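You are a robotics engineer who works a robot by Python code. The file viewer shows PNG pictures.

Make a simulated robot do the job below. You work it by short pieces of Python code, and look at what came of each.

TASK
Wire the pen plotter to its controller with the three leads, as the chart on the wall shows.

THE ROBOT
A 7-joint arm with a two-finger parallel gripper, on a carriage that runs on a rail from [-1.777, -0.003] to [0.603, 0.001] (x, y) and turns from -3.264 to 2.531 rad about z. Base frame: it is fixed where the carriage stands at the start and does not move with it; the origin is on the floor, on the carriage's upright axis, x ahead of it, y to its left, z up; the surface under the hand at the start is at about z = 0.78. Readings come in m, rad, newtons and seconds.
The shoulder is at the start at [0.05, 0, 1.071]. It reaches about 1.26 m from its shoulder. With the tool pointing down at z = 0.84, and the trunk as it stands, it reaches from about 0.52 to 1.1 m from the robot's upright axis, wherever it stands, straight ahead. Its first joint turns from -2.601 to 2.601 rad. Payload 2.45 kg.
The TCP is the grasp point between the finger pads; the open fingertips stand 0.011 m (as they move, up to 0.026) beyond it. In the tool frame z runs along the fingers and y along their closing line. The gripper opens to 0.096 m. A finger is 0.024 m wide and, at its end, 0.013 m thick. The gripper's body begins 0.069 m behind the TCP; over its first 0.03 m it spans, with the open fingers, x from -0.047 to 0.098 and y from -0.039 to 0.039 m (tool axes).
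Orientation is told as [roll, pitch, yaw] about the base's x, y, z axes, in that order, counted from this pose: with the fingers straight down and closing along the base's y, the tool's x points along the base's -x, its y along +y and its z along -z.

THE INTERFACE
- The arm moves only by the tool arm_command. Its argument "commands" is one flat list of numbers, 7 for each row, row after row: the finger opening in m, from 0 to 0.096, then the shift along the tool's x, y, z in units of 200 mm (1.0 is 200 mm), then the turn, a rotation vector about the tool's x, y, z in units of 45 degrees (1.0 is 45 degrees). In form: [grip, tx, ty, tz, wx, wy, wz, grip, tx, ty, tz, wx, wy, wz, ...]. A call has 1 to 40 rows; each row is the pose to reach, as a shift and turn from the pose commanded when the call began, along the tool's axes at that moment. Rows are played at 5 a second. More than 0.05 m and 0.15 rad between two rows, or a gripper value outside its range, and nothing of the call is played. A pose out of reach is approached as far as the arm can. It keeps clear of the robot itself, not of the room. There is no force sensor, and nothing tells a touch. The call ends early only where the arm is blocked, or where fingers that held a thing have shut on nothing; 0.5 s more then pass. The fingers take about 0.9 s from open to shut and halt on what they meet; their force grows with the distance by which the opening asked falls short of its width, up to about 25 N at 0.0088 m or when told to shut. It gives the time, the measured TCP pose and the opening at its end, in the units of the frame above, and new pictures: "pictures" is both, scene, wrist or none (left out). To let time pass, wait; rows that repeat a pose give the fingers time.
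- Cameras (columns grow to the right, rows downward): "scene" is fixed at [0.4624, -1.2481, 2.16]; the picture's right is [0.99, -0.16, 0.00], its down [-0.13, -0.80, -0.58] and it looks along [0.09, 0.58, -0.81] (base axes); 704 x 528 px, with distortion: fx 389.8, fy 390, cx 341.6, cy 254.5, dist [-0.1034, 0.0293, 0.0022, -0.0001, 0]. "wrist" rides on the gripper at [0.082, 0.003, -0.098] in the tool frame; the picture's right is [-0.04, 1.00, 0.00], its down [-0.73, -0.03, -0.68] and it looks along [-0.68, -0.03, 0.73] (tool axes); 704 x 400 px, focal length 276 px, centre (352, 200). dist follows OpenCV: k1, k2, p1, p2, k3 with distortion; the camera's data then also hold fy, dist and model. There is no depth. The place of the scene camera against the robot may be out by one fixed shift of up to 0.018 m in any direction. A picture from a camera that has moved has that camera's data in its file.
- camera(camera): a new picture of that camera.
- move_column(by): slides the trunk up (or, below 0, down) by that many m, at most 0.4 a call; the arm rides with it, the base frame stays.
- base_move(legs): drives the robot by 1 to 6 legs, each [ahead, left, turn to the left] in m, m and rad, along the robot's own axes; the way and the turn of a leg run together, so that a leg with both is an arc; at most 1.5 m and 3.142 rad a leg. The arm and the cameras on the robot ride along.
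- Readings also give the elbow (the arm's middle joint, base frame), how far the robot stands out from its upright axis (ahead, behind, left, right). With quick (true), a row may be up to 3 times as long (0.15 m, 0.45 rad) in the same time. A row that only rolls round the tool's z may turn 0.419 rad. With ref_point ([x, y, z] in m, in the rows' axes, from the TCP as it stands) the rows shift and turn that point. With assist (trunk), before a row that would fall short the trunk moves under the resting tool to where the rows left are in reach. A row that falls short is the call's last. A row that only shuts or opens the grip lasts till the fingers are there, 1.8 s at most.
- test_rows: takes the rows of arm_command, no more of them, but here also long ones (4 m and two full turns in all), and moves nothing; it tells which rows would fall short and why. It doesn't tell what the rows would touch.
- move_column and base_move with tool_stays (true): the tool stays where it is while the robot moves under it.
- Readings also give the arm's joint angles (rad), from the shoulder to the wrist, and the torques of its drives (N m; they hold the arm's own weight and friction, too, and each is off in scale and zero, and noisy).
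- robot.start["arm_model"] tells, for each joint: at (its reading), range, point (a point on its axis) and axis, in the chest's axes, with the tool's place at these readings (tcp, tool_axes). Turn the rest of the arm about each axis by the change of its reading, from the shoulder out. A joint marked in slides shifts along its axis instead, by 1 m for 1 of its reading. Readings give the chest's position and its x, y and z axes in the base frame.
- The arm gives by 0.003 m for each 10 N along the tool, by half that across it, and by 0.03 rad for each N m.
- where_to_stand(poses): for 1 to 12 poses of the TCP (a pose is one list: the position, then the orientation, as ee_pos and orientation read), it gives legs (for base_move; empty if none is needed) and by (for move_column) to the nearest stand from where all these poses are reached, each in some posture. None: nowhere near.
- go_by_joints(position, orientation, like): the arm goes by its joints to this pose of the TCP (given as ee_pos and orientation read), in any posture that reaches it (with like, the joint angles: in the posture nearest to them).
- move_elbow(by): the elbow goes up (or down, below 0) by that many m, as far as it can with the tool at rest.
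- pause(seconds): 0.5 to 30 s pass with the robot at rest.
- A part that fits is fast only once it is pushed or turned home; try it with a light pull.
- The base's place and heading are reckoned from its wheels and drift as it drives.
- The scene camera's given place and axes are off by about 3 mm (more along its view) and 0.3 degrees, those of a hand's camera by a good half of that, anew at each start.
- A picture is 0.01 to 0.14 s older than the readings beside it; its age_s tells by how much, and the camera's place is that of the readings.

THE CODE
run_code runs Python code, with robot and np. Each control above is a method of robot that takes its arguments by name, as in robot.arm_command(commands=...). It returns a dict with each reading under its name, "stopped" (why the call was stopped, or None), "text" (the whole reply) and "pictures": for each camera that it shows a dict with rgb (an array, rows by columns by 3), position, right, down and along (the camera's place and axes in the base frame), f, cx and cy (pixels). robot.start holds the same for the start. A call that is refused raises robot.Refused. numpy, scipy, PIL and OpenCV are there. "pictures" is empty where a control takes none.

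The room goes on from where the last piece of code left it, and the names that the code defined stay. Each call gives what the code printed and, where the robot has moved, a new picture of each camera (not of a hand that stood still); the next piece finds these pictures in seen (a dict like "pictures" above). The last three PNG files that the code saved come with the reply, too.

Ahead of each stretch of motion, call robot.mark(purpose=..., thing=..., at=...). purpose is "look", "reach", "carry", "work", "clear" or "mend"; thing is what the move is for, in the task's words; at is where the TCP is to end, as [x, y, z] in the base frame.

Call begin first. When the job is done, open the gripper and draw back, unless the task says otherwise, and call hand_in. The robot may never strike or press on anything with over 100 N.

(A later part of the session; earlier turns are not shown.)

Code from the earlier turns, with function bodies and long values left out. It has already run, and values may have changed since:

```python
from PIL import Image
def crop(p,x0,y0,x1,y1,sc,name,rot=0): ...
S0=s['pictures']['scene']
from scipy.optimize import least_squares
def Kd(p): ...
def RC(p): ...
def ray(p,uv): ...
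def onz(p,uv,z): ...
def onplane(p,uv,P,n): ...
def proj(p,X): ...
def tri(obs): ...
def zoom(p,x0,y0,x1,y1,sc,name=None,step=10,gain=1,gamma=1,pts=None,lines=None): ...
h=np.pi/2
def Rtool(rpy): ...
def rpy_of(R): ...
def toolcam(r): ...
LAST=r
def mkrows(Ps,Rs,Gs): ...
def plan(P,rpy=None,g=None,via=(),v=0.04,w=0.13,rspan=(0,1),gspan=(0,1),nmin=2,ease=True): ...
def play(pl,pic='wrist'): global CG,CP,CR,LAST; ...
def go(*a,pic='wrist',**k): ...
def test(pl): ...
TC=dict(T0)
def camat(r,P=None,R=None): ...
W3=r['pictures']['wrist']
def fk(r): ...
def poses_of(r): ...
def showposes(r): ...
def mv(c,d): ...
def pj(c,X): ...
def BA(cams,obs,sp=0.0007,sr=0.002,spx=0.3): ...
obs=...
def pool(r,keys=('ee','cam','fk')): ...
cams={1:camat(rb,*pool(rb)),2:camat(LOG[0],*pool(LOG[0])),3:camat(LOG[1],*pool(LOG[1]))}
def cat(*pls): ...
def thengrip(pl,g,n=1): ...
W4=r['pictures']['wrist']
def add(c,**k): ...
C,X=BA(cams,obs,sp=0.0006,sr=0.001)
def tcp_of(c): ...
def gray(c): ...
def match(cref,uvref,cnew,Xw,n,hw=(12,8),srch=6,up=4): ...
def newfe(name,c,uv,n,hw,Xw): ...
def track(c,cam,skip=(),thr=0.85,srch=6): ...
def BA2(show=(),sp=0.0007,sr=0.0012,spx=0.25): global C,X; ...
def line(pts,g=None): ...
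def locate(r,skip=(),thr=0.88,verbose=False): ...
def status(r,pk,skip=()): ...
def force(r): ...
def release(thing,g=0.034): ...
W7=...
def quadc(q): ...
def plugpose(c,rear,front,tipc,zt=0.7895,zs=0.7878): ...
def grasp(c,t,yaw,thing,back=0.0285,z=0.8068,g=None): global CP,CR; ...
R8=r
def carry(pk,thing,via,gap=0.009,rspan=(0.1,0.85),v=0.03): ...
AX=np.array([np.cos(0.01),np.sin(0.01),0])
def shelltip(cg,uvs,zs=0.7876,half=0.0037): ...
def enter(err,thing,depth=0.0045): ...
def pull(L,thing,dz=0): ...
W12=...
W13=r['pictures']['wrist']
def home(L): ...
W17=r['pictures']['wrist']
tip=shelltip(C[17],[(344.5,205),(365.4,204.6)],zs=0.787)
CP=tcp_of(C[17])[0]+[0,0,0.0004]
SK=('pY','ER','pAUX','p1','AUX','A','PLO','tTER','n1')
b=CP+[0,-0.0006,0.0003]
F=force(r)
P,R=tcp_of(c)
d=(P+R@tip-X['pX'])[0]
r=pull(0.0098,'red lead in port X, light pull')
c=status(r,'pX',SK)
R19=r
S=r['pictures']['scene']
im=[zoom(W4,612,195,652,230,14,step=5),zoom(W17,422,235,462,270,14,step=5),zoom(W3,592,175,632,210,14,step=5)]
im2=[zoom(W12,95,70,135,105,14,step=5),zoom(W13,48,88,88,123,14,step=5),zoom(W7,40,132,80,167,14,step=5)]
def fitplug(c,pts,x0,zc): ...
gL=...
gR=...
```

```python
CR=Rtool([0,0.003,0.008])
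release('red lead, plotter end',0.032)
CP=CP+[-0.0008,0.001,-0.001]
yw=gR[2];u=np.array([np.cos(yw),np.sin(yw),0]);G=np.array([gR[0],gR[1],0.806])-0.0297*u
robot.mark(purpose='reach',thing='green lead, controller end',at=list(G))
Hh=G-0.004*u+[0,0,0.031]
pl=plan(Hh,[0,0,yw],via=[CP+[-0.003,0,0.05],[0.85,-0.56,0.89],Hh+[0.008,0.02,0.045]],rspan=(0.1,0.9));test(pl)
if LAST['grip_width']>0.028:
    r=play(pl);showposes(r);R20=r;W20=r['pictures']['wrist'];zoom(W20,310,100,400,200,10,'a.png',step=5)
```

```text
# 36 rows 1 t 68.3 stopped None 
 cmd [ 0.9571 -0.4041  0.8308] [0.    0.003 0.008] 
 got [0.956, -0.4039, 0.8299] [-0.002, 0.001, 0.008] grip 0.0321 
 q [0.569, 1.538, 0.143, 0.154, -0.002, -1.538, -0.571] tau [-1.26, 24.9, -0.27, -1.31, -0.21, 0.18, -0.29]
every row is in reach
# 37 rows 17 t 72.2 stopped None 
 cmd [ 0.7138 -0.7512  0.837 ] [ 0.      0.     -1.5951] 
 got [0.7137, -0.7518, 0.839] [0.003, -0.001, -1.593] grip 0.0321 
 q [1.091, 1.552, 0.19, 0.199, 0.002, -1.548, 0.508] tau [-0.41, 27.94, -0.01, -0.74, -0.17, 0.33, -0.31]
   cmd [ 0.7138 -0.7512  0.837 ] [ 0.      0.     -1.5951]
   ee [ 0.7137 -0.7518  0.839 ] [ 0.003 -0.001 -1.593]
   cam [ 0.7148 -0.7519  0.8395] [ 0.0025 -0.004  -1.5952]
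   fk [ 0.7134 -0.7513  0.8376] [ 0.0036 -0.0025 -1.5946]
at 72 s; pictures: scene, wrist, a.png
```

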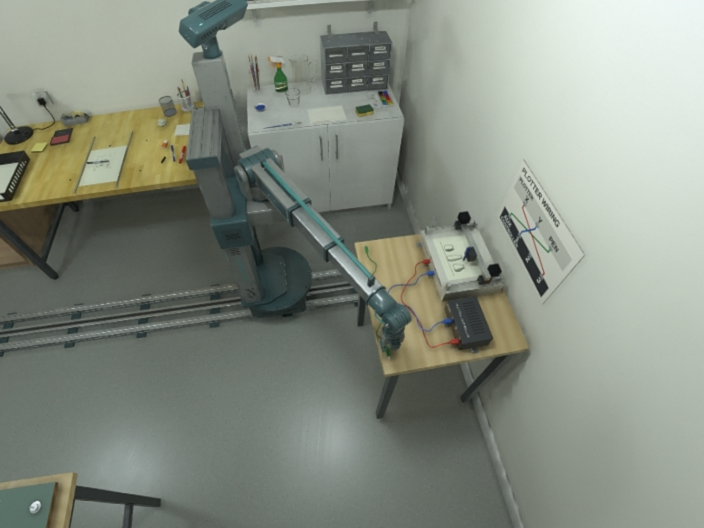

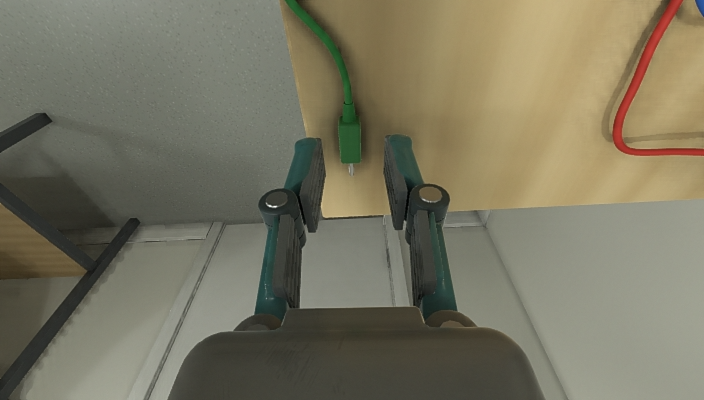

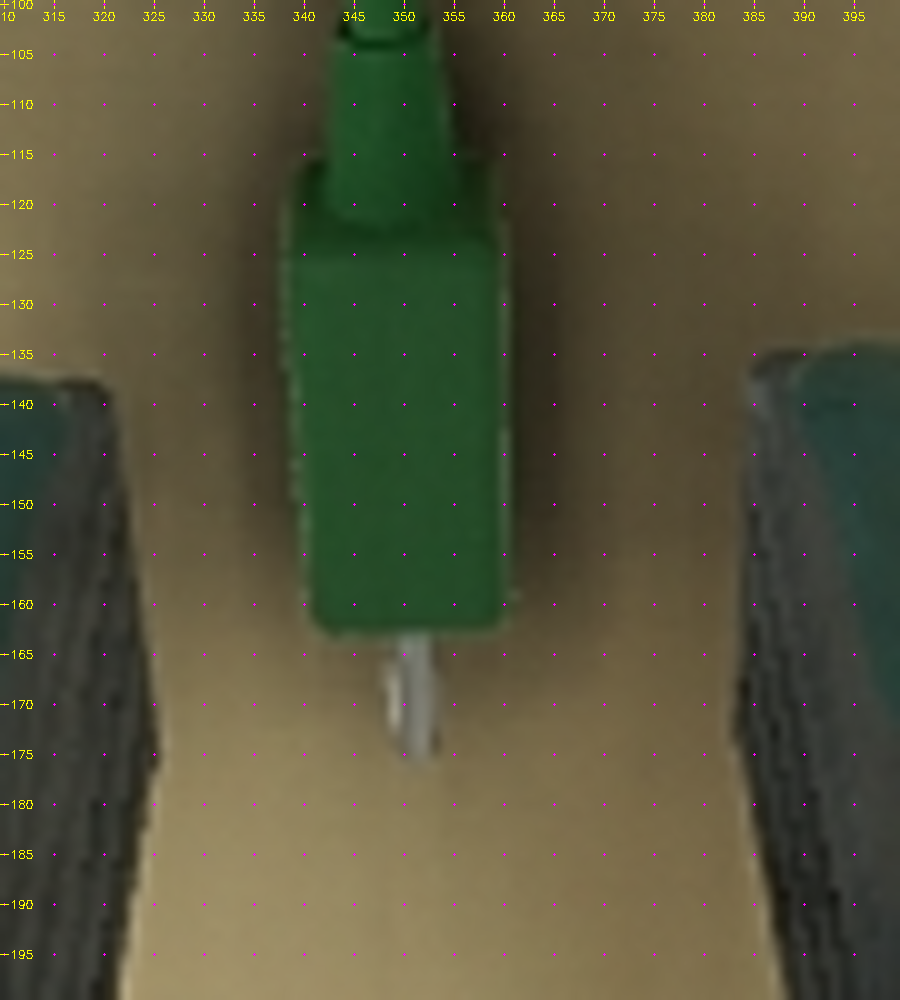

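```python
cams[20]=camat(R20,*pool(R20));add(20,gq=(351,174.7));BA2((20,))
t,yw=plugpose(C[20],[(338.3,124.8),(359.7,124)],[(340.6,163.1),(360.3,162.5)],[(351,174.7)],0.789,0.7834)
print(tcp_of(C[20])[0])
CR=Rtool([0.002,-0.0015,-1.5945])
r=grasp(C[20],t,(yw+gR[2])/2,'green lead, controller end',back=0.0297,z=0.806,g=0.026);R21=r;W21=r['pictures']['wrist']
zoom(W21,325,130,385,215,12,'a.png',step=5,gamma=0.75)
```

```text
faces [0.974  0.9739 0.0079] rms 0.13589676720496918
20 [ 0.8027  0.7975 -0.5444  0.4065 -0.2522  0.1722] [('gq', [0.0, -0.1])]
{'shellA': array([ 0.893 , -0.2836,  0.787 ]), 'shellB': array([ 0.905 , -0.2835,  0.7868]), 'rs2': array([ 0.7752, -0.2633,  0.7871]), 'gp': array([ 0.7282, -0.2596,  0.7835]), 'pX': array([ 0.9734, -0.4023,  0.807 ]), 'pY': array([ 0.974 , -0.4626,  0.8067]), 'pPEN': array([ 0.9743, -0.5229,  0.8068]), 'pAUX': array([ 0.9751, -0.6403,  0.8068]), 'p1': array([ 0.9755, -0.6825,  0.8067]), 'p2': array([ 0.9759, -0.7249,  0.8065]), 'p3': array([ 0.9762, -0.7671,  0.8066])}
rear [ 0.7128 -0.7445  0.789 ] front [ 0.7119 -0.7713  0.789 ] tip [ 0.7113 -0.7852  0.7834] yaw -1.6068819112795705 -1.6054975250753334 len 0.040691714377271176 0.026789231527544446 shell w 0.0
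[ 0.7148 -0.7508  0.8381]
# 38 rows 6 t 74.3 stopped None 
 cmd [ 0.7122 -0.7555  0.806 ] [ 0.     0.    -1.601] 
 got [0.7121, -0.7557, 0.8074] [-0.002, 0.002, -1.603] grip 0.0132 
 q [1.096, 1.515, 0.194, 0.202, 0.0, -1.517, 0.511] tau [-0.18, 24.77, -1.33, -0.93, -0.22, 0.23, -0.25]
   cmd [ 0.7122 -0.7555  0.806 ] [ 0.     0.    -1.601]
   ee [ 0.7121 -0.7557  0.8074] [-0.002  0.002 -1.603]
   cam [ 0.7119 -0.7566  0.8076] [-0.0008  0.0022 -1.6042]
   fk [ 0.7114 -0.7574  0.806 ] [-0.0011  0.0016 -1.6026]
at 74 s; pictures: scene, wrist, a.png
```

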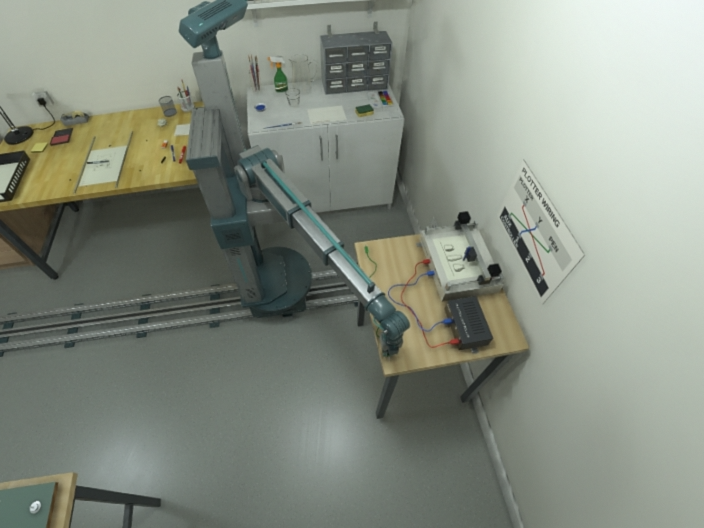

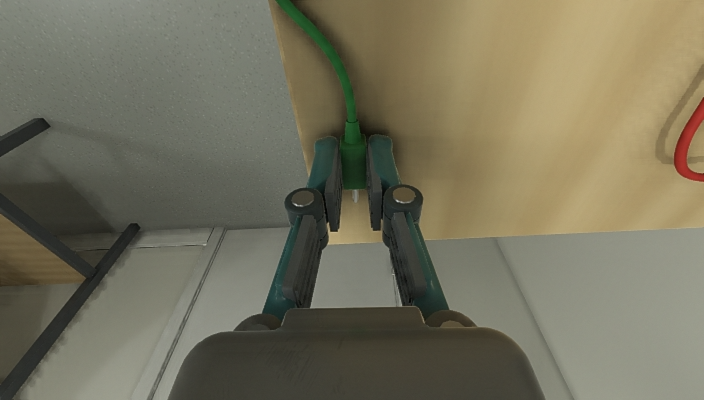

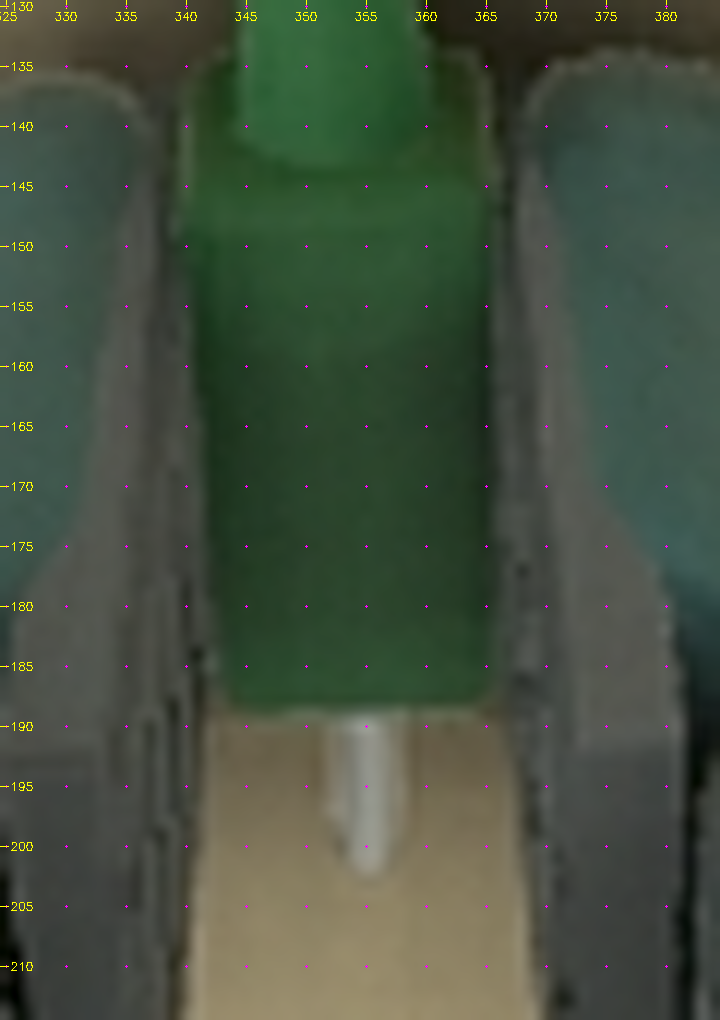

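```python
cg=camat(R21,*pool(R21));print(tcp_of(cg)[0])
cg=mv(cg,np.array([0,0,-0.0003,0,0,0]))
tip=shelltip(cg,[(355.1,200.6)],zs=0.7834,half=0);print(tip)
CP=tcp_of(cg)[0]+[0.0006,0.0007,0];CR=Rtool([-0.001,0.001,-1.602])
YAW=0.008
r=carry('pAUX','green lead to controller port AUX',[[0.718,-0.745,0.90],[0.87,-0.655,0.93],[0.915,-0.6405,0.835]],gap=0.007,rspan=(0.15,0.75),v=0.032);R22=r;W22=r['pictures']['wrist']
zoom(W22,335,180,375,230,20,'a.png',step=5,gamma=0.55)
```

```text
[ 0.7118 -0.7566  0.807 ]
shell w 0.0
[-0.0295 -0.0001  0.0233]
# 39 rows 19 t 78.7 stopped None 
 cmd [ 0.9386 -0.6405  0.83  ] [0.    0.    0.008] 
 got [0.9377, -0.6425, 0.8282] [-0.002, 0.001, 0.007] grip 0.0132 
 q [0.806, 1.541, 0.213, 0.22, -0.003, -1.539, -0.81] tau [-1.33, 29.49, -0.19, -0.35, -0.06, 0.23, -0.23]
   cmd [ 0.9386 -0.6405  0.83  ] [0.    0.    0.008]
   ee [ 0.9377 -0.6425  0.8282] [-0.002  0.001  0.007]
   cam [ 0.9384 -0.64    0.8302] [-0.0008 -0.0001  0.0072]
   fk [ 0.9383 -0.6415  0.827 ] [-0.0035  0.0009  0.0085]
at 79 s; pictures: scene, wrist, a.png
```

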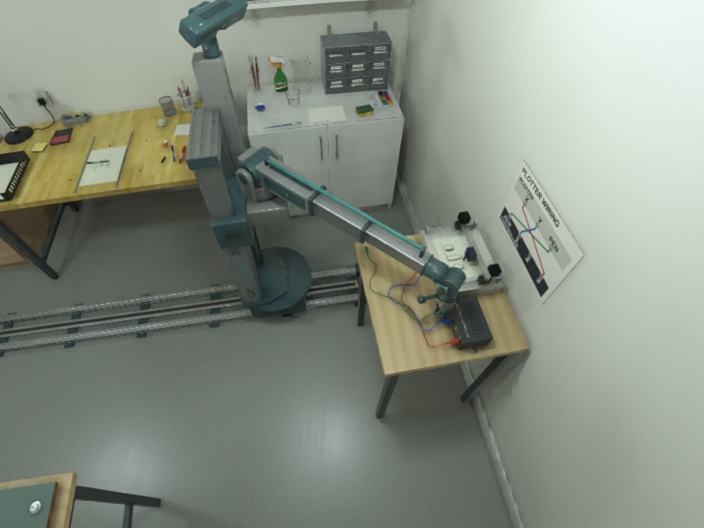

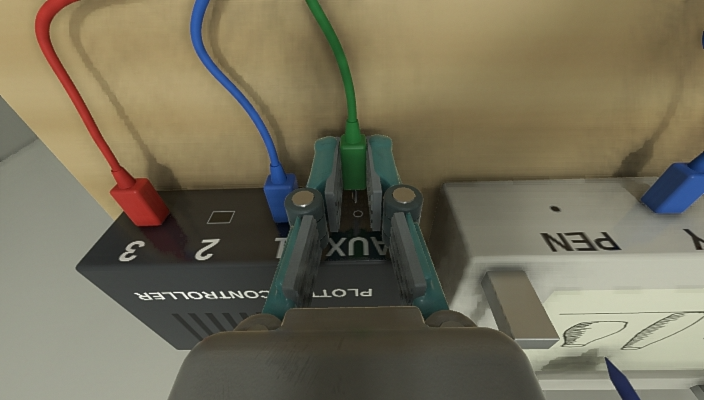

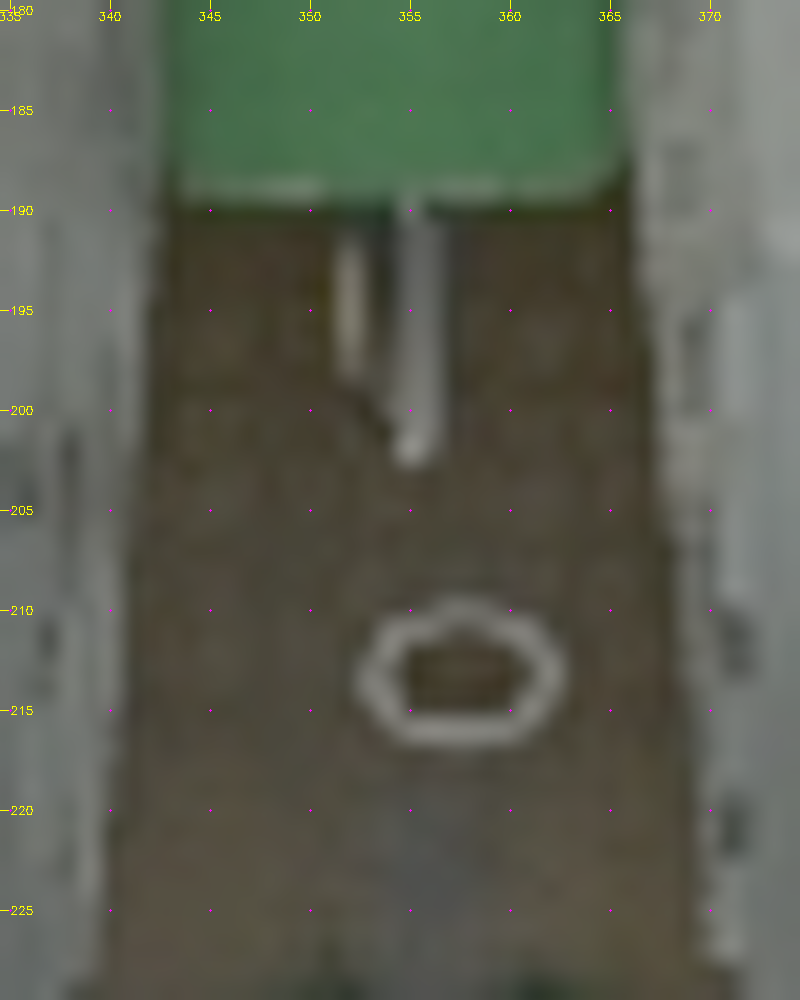

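```python
SK=('pY','p1','p3','AUX','A','PLO','tTER','n1','Y','pX','X')
track(22,camat(R22,*pool(R22)),skip=SK+('pAUX',),thr=0.88);add(22,pAUX=(357.6,213.1));BA2((22,))
P,R=tcp_of(C[22]);err=P+R@tip-X['pAUX'];print(P,rpy_of(R),'tip-port',err*1000)
for nm,cg_,uv,cs,pk in [('Y',C[4],[(345,205.1),(365.6,204.5)],10,'pY'),('3',C[13],[(345,204),(365.7,203.4)],15,'p3'),('X',C[17],[(344.8,205),(365.6,204.6)],19,'pX'),('1',camat(R8,*pool(R8)),[(345,204.5),(365.7,203.6)],11,'p1')]:
    tq=shelltip(cg_,uv,zs=0.787,half=0.0036);Pq,Rq=tcp_of(C[cs]);print('seated',nm,tq,(Pq+Rq@tq-X[pk])*1000)
Image.fromarray(np.hstack([zoom(W21,330,115,380,210,11,step=5,gamma=0.6),zoom(W22,330,115,380,210,11,step=5,gamma=0.6)])).save('a.png')
```

```text
[('pPEN', 0.99), ('EN', 0.96), ('p2', 0.92), ('n3', 0.98), ('n2', 0.98), ('tER', 0.92), ('tLL', 0.97)]
faces [0.974  0.9739 0.008 ] rms 0.13529857018918748
22 [-0.7811 -0.2526 -0.8198  0.1381  0.1764 -0.5167] [('pPEN', [-0.0, -0.0]), ('pAUX', [0.0, 0.2]), ('EN', [0.0, -0.1]), ('p2', [0.2, -0.1]), ('n3', [0.0, -0.1]), ('n2', [-0.2, 0.0]), ('tER', [-0.2, -0.2]), ('tLL', [0.1, 0.2])]
{'shellA': array([ 0.893 , -0.2835,  0.787 ]), 'shellB': array([ 0.905 , -0.2835,  0.7868]), 'rs2': array([ 0.7753, -0.2633,  0.7872]), 'gp': array([ 0.7283, -0.2596,  0.7836]), 'pX': array([ 0.9735, -0.4023,  0.8071]), 'pY': array([ 0.974 , -0.4626,  0.8067]), 'pPEN': array([ 0.9743, -0.5228,  0.8069]), 'pAUX': array([ 0.9752, -0.6403,  0.8068]), 'p1': array([ 0.9756, -0.6825,  0.8068]), 'p2': array([ 0.9759, -0.7248,  0.8066]), 'p3': array([ 0.9762, -0.7671,  0.8067])}
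[ 0.9373 -0.6416  0.8276] [-0.002   0.0008  0.0071] tip-port [-8.3149 -1.3238 -2.4499]
shell w 0.01202040180111556
seated Y [-0.0292 -0.0001  0.0229] [12.0433  0.114   0.0831]
shell w 0.012048389242117456
seated 3 [-0.0285 -0.      0.023 ] [11.5375 -0.1088  0.3971]
shell w 0.01209219602293377
seated X [-0.0288 -0.0001  0.0225] [12.1144 -0.4113 -0.0274]
shell w 0.012083013209243163
seated 1 [-0.0288 -0.      0.0231] [11.1833 -0.0177  0.5967]
at 79 s; pictures: a.png
```

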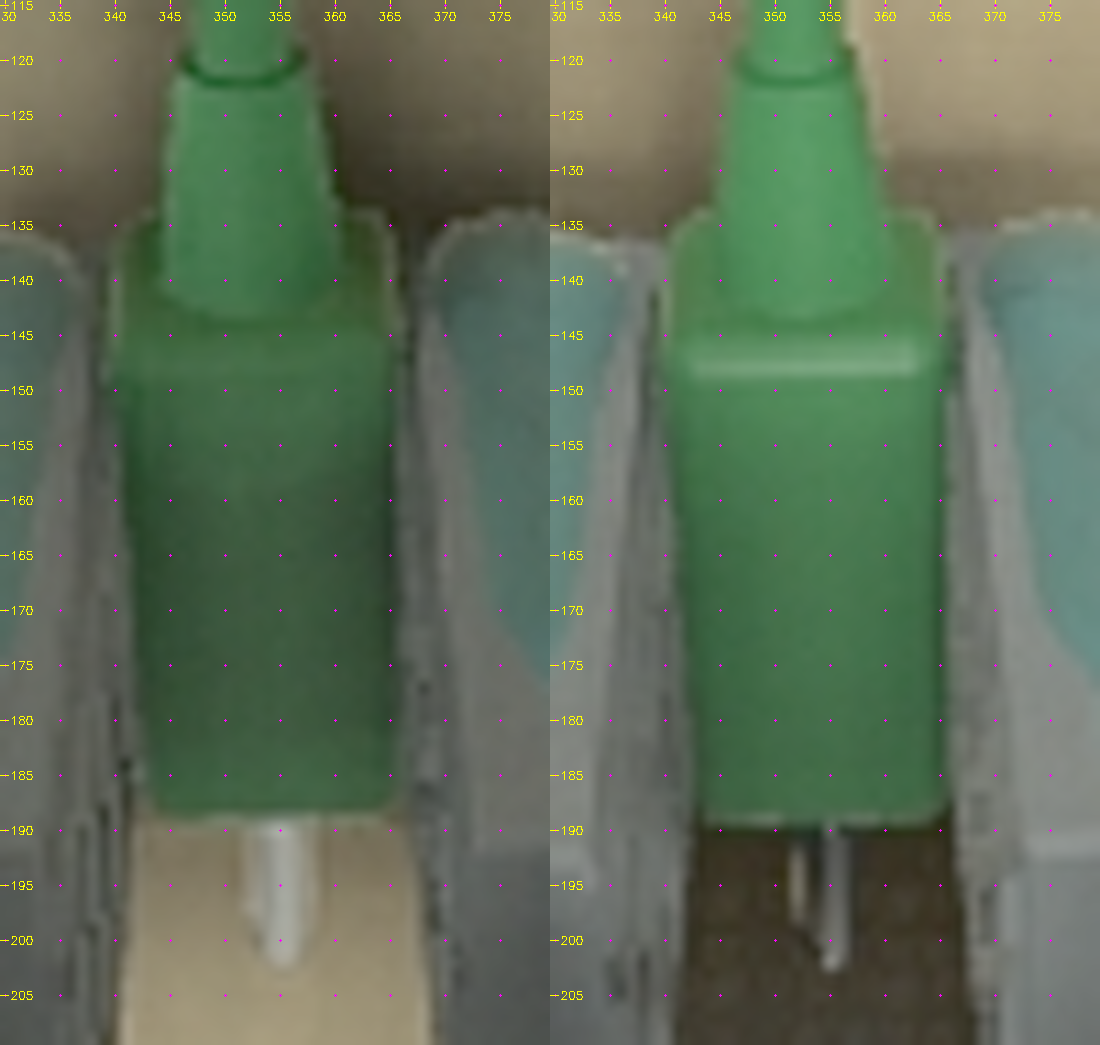

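```python
dl=np.array([0,0.0011,0.0027]);b=CP.copy()
r=play(line([b+dl*0.6+AX*0.0015,b+dl+AX*0.004,b+dl+AX*0.006]));c=status(r,'pAUX',SK);print(force(r));zoom(r['pictures']['wrist'],335,180,375,230,20,'a.png',step=5,gamma=0.55)
```

```text
# 40 rows 3 t 79.8 stopped None 
 cmd [ 0.9446 -0.6393  0.8327] [0.    0.    0.008] 
 got [0.9445, -0.6403, 0.8303] [-0.002, 0.001, 0.007] grip 0.0132 
 q [0.799, 1.545, 0.215, 0.222, -0.003, -1.545, -0.803] tau [-0.67, 29.89, -0.16, -0.93, -0.24, 0.13, -0.31]
marks 7 rms 0.10 corr [-0.6661 -0.7302 -0.4722 -0.1456  0.064  -0.5618]
tcp [ 0.9444 -0.6401  0.8305] [-0.002   0.0017  0.0069] tip-port mm [-1.28  0.15  0.35] cmd-tcp [0.22 0.82 2.26]
[-0.4 -0.2]
at 80 s; pictures: scene, wrist, a.png
```

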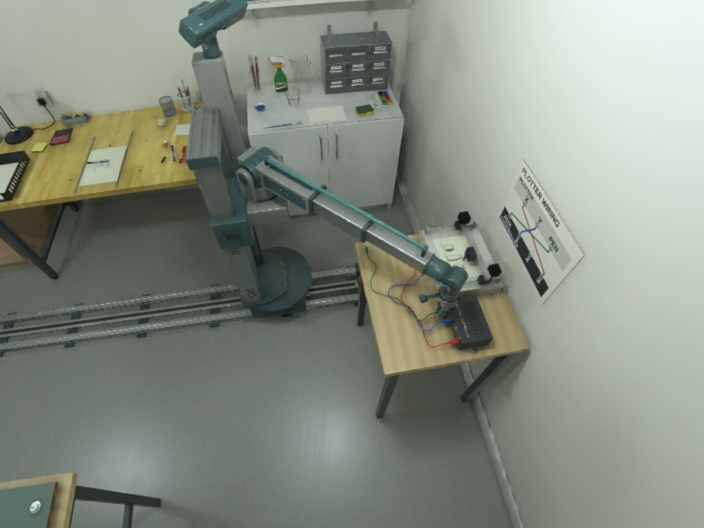

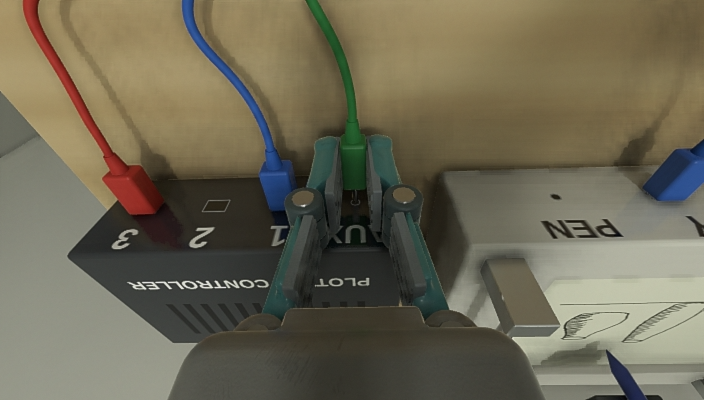

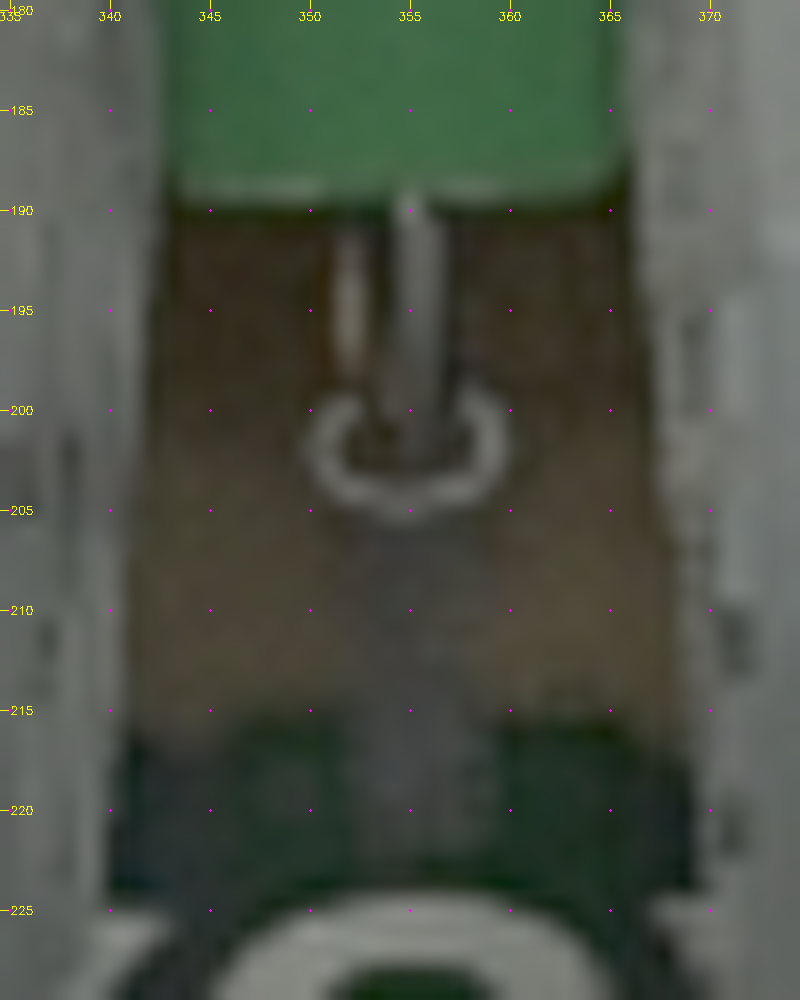

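```python
b=CP+[0,-0.00015,0]
robot.mark(purpose='work',thing='green lead into controller port AUX',at=list(b+AX*0.014))
r=play(line([b+AX*d for d in (0.0015,0.0035,0.006)]));c=status(r,'pAUX',SK);F=force(r);print(F);zoom(r['pictures']['wrist'],335,175,375,225,20,'a.png',step=5,gamma=0.55)
```

```text
# 41 rows 3 t 81.0 stopped None 
 cmd [ 0.9506 -0.6394  0.8327] [0.    0.    0.008] 
 got [0.9497, -0.641, 0.8306] [-0.003, 0.007, 0.006] grip 0.0132 
 q [0.796, 1.545, 0.216, 0.225, -0.007, -1.548, -0.798] tau [-3.32, 31.87, 0.55, 0.44, 0.49, 0.55, -0.23]
marks 7 rms 0.07 corr [ 0.1349  0.2343 -0.3273  0.4559 -0.0807 -0.1366]
tcp [ 0.949  -0.6402  0.8303] [-0.0021  0.0067  0.0059] tip-port mm [3.18 0.03 0.04] cmd-tcp [1.64 0.81 2.43]
[2.5 1. ]
at 81 s; pictures: scene, wrist, a.png
```

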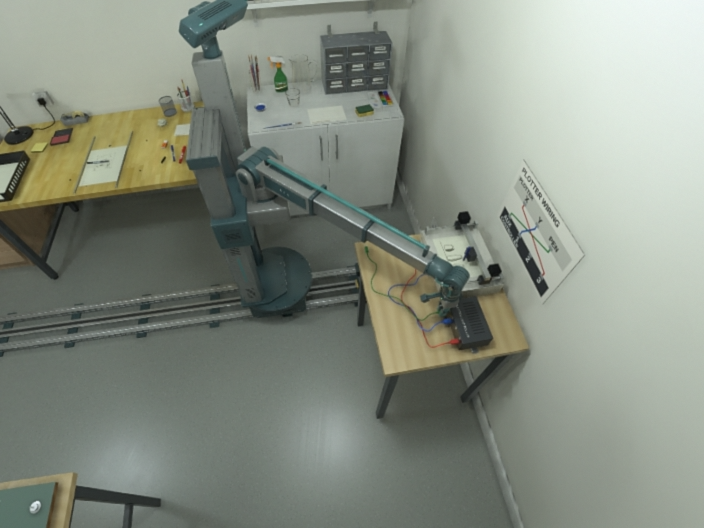

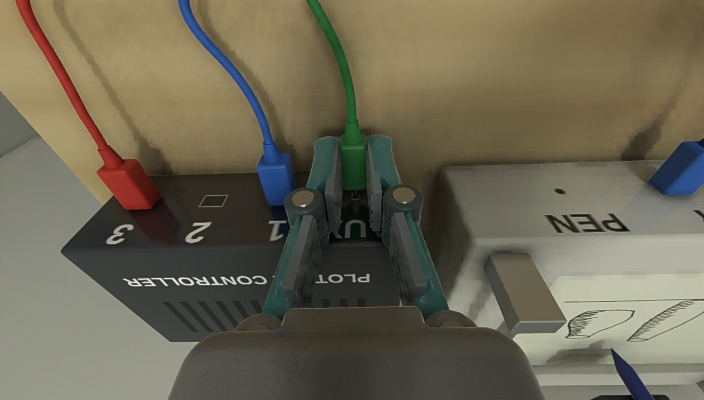

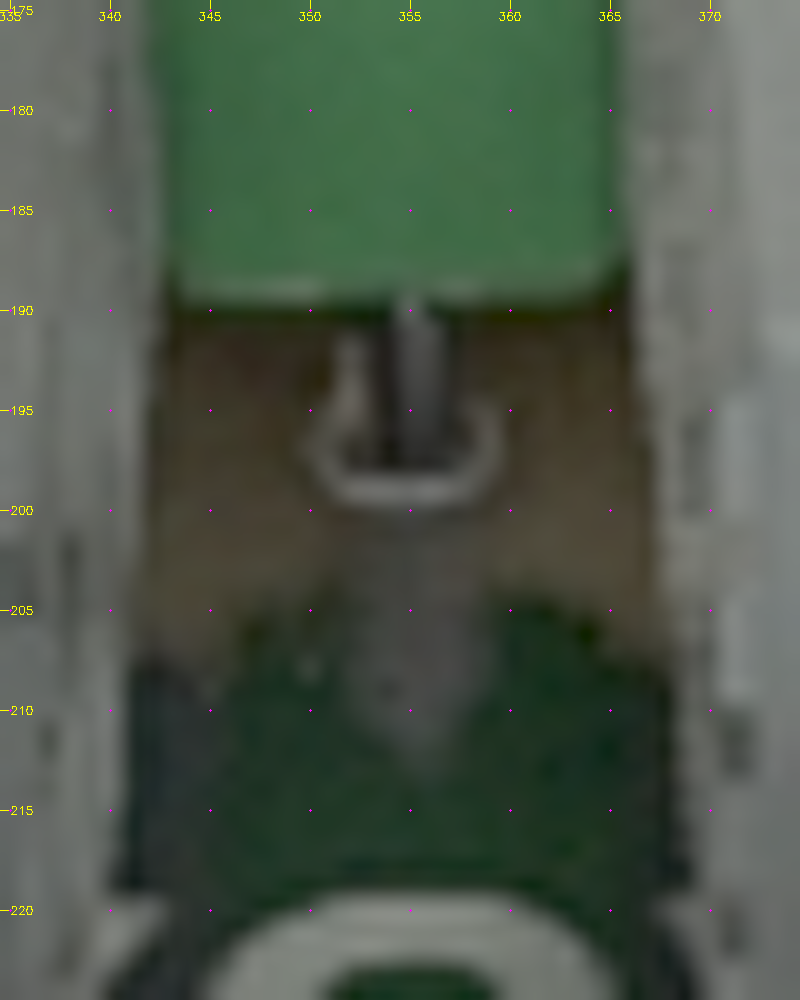

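```python
r=home(0.0175);c=status(r,'pAUX',SK);F=force(r);print(F);zoom(r['pictures']['wrist'],330,165,380,225,16,'a.png',step=5,gamma=0.55)
P,R=tcp_of(c);print('body front',(P+R@onz(TC,(354.5,188.8),tip[2]-0.0053)-X['pAUX'])*1000)
Pq,Rq=tcp_of(C[15]);print('red body front',(Pq+Rq@onz(TC,(354.5,190.2),0.023-0.0053)-X['p3'])*1000)
```

```text
# 42 rows 6 t 82.6 stopped None 
 cmd [ 0.9681 -0.6392  0.8327] [0.    0.    0.008] 
 got [0.9594, -0.6405, 0.8295] [-0.001, 0.016, 0.005] grip 0.0132 
 q [0.785, 1.543, 0.222, 0.229, -0.014, -1.555, -0.784] tau [-12.39, 35.68, 12.63, 11.71, 2.67, 2.87, -0.24]
marks 7 rms 0.08 corr [-0.2042  0.1391  0.3915 -0.179  -0.2573  0.224 ]
tcp [ 0.9598 -0.6402  0.8304] [-0.001   0.0161  0.0036] tip-port mm [13.74  0.03 -0.15] cmd-tcp [8.35 0.95 2.35]
[18.3 -0.7]
body front [0.114  0.0427 5.3697]
red body front [-0.3294 -0.2431  5.7393]
at 83 s; pictures: scene, wrist, a.png
```

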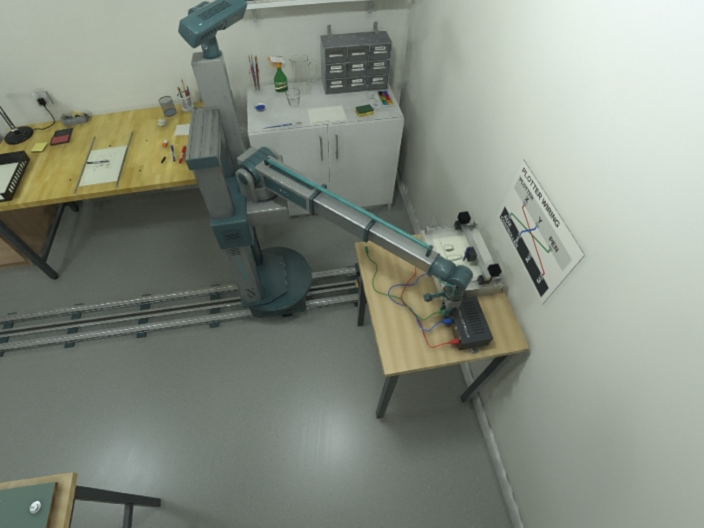

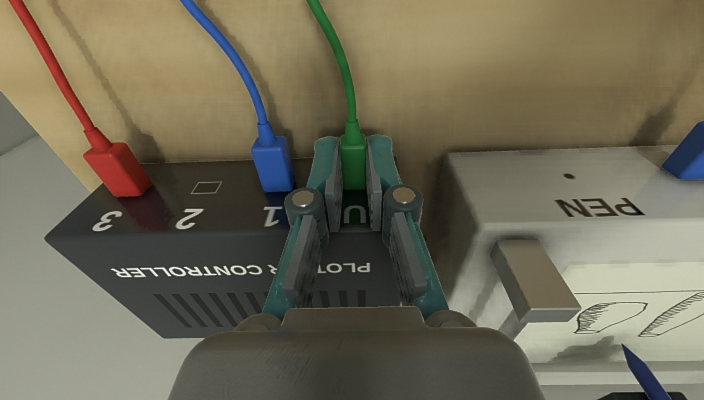

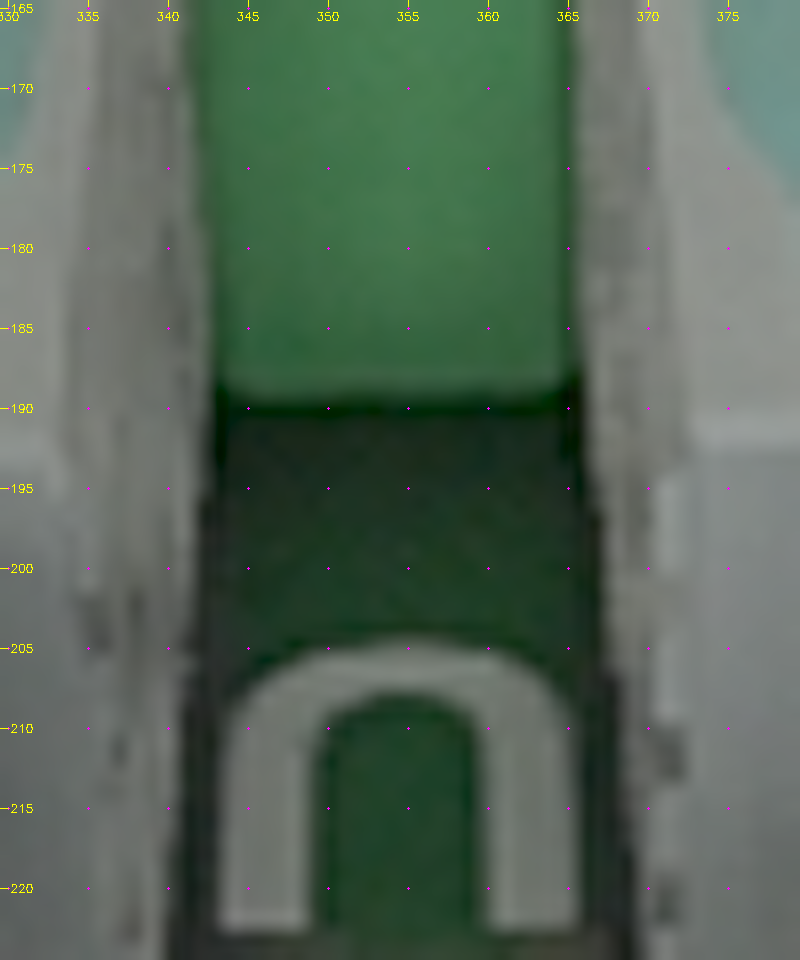

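```python
r=pull(0.0113,'green lead in port AUX, light pull',-0.0003);c=status(r,'pAUX',SK);print(force(r));R23=r
S=r['pictures']['scene'];zoom(S,350,225,510,380,7,'a.png')
Image.fromarray(np.hstack([zoom(S0,352,236,390,280,14,step=5),zoom(S,352,236,390,280,14,step=5)])).save('b.png')
```

```text
# 43 rows 3 t 83.5 stopped None 
 cmd [ 0.9568 -0.6394  0.8324] [0.    0.    0.008] 
 got [0.9591, -0.6404, 0.8291] [-0.005, 0.002, 0.007] grip 0.0132 
 q [0.789, 1.545, 0.22, 0.227, -0.005, -1.541, -0.789] tau [-0.22, 30.83, -5.14, -4.56, 0.0, -0.57, -0.3]
marks 7 rms 0.05 corr [ 0.1184  0.2639 -0.0727  0.3448 -0.1721 -0.6631]
tcp [ 0.9594 -0.6402  0.83  ] [-0.0047  0.001   0.0049] tip-port mm [13.78 -0.   -0.06] cmd-tcp [-2.63  0.83  2.4 ]
[-4.   2.7]
at 84 s; pictures: scene, wrist, a.png, b.png
```

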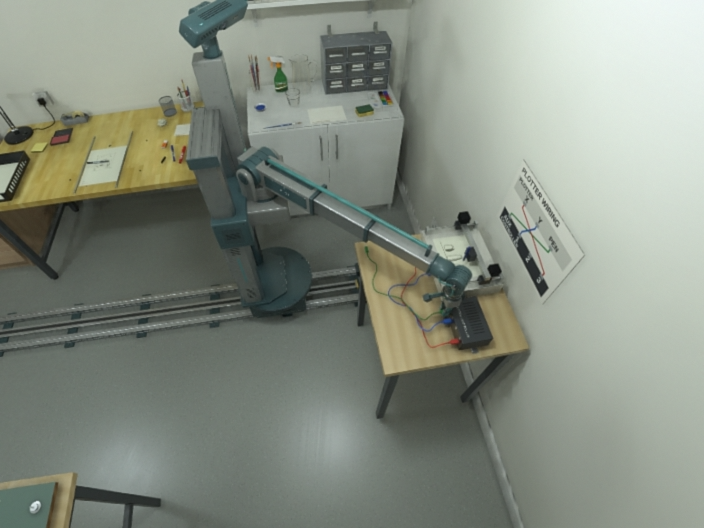

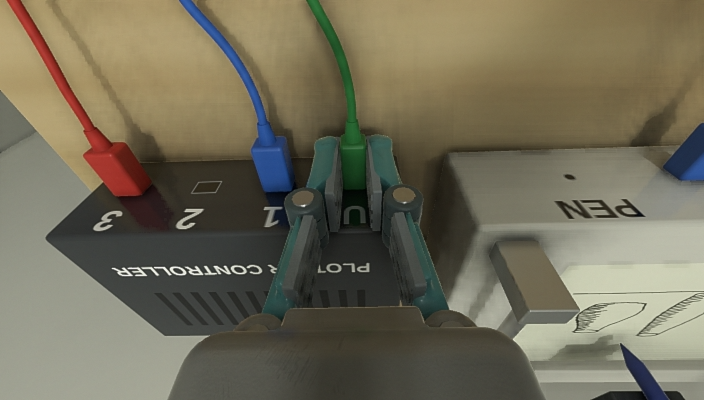

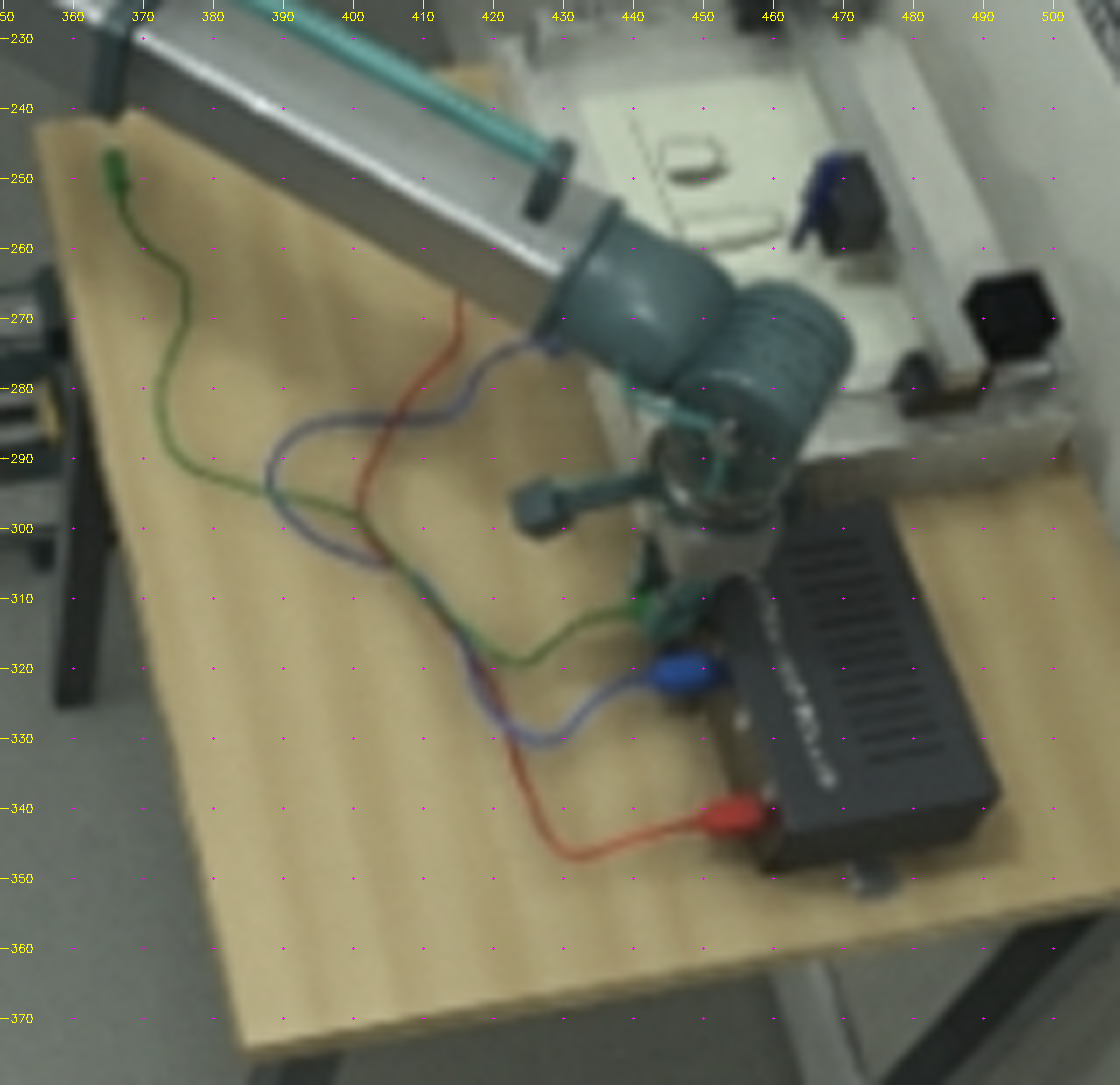

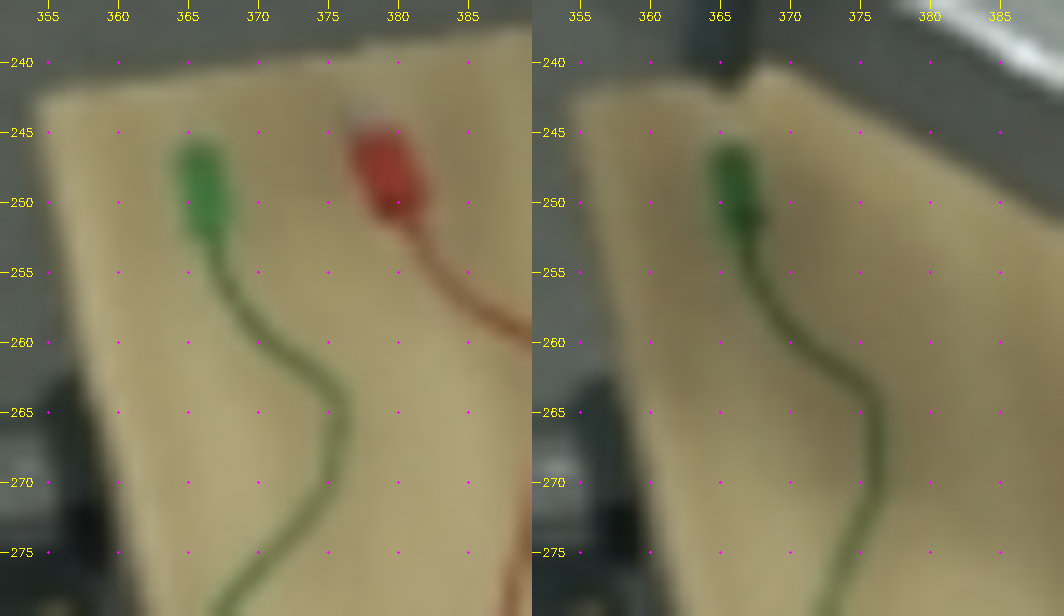

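```python
CR=Rtool([-0.002,0.001,0.007])
release('green lead, controller end',0.026)
CP=CP+[-0.0003,-0.0009,-0.002]
yw=gL[2];u=np.array([np.cos(yw),np.sin(yw),0]);G=np.array([0.728,-0.2595,0.806])-0.0297*u
robot.mark(purpose='reach',thing='green lead, plotter end',at=list(G))
Hh=G-0.004*u+[0,0,0.031]
pl=plan(Hh,[0,0,yw],0.030,via=[CP+[-0.003,0,0.055],[0.85,-0.50,0.895],Hh+[0.008,-0.02,0.045]],rspan=(0.12,0.9),gspan=(0.3,0.6));test(pl)
if LAST['grip_width']>0.023:
    r=play(pl);showposes(r);R24=r;W24=r['pictures']['wrist'];zoom(W24,310,100,400,200,10,'a.png',step=5)
```

```text
# 44 rows 1 t 84.3 stopped None 
 cmd [ 0.9583 -0.6393  0.8324] [-0.002  0.001  0.007] 
 got [0.9585, -0.64, 0.8314] [0.004, 0.0, 0.006] grip 0.0262 
 q [0.791, 1.545, 0.22, 0.227, 0.003, -1.546, -0.791] tau [-1.14, 29.75, -0.28, -0.26, -0.15, -0.01, -0.2]
every row is in reach
# 45 rows 17 t 88.3 stopped None 
 cmd [ 0.7272 -0.2932  0.837 ] [0.     0.     1.5467] 
 got [0.7275, -0.2938, 0.8389] [-0.006, 0.0, 1.544] grip 0.0293 
 q [0.628, 1.539, 0.017, 0.024, 0.002, -1.534, -2.166] tau [-0.94, 15.35, -0.64, -1.3, -0.01, 0.29, -0.22]
   cmd [ 0.7272 -0.2932  0.837 ] [0.     0.     1.5467]
   ee [ 0.7275 -0.2938  0.8389] [-0.006  0.     1.544]
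   cam [ 0.7259 -0.2946  0.8398] [-0.0035 -0.0004  1.5409]
   fk [ 0.7255 -0.2926  0.838 ] [-0.0051  0.0012  1.5424]
at 88 s; pictures: scene, wrist, a.png
```

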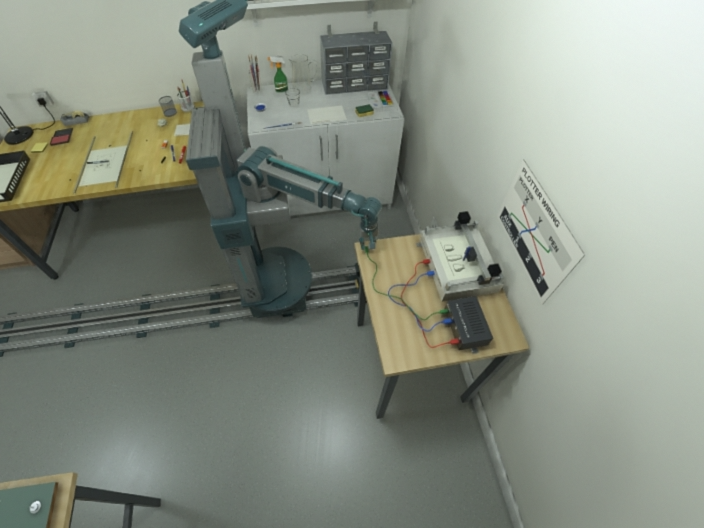

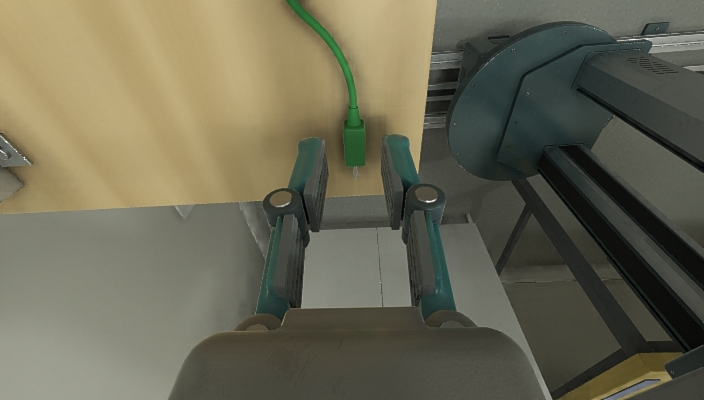

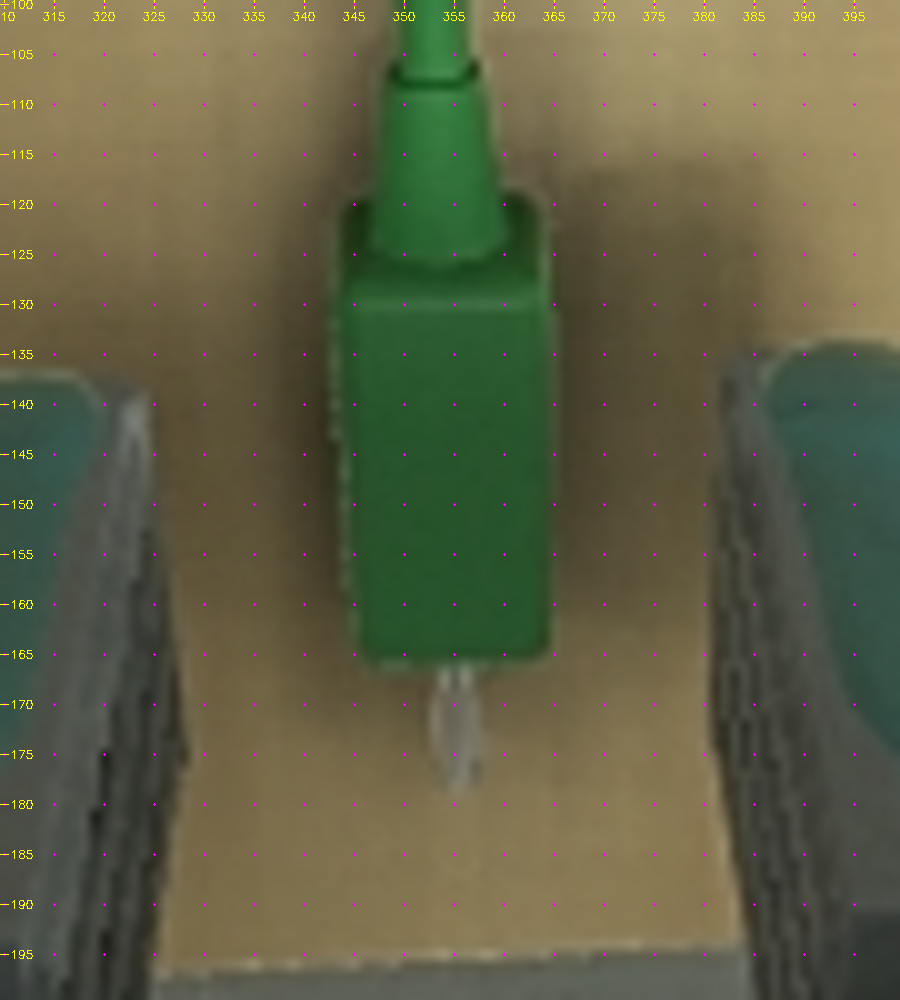

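```python
c24=mv(camat(R24,*pool(R24)),np.array([0,0,-0.0003,0,0,0]))
t,yw=plugpose(c24,[(343.3,128.7),(364.6,128)],[(345.3,166.3),(364.8,165.7)],[(355.5,177.4)],0.789,0.7834)
print(tcp_of(c24)[0])
CR=Rtool([-0.003,0,1.5445])
r=grasp(c24,t,yw,'green lead, plotter end',back=0.0297,z=0.8062,g=0.026);R25=r;W25=r['pictures']['wrist']
Image.fromarray(np.hstack([zoom(W21,330,115,380,210,11,step=5,gamma=0.7),zoom(W25,330,115,380,210,11,step=5,gamma=0.7)])).save('a.png')
```

```text
rear [ 0.726  -0.2972  0.789 ] front [ 0.727  -0.2704  0.789 ] tip [ 0.7275 -0.2566  0.7834] yaw 1.5352220303112927 1.5350307266549217 len 0.04059971551674261 0.026851501296181086 shell w 0.0
[ 0.7263 -0.2937  0.8386]
# 46 rows 6 t 90.3 stopped None 
 cmd [ 0.7264 -0.2863  0.8062] [0.     0.     1.5352] 
 got [0.7276, -0.2865, 0.8064] [0.0, -0.001, 1.542] grip 0.0132 
 q [0.614, 1.475, 0.017, 0.024, 0.0, -1.477, -2.152] tau [-1.76, 14.82, -3.9, -2.55, -0.23, -0.22, -0.3]
   cmd [ 0.7264 -0.2863  0.8062] [0.     0.     1.5352]
   ee [ 0.7276 -0.2865  0.8064] [ 0.    -0.001  1.542]
   cam [ 0.7256 -0.2854  0.8068] [ 0.0021 -0.0017  1.5417]
   fk [ 0.7264 -0.2852  0.806 ] [ 0.0018 -0.001   1.5425]
at 90 s; pictures: scene, wrist, a.png
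```

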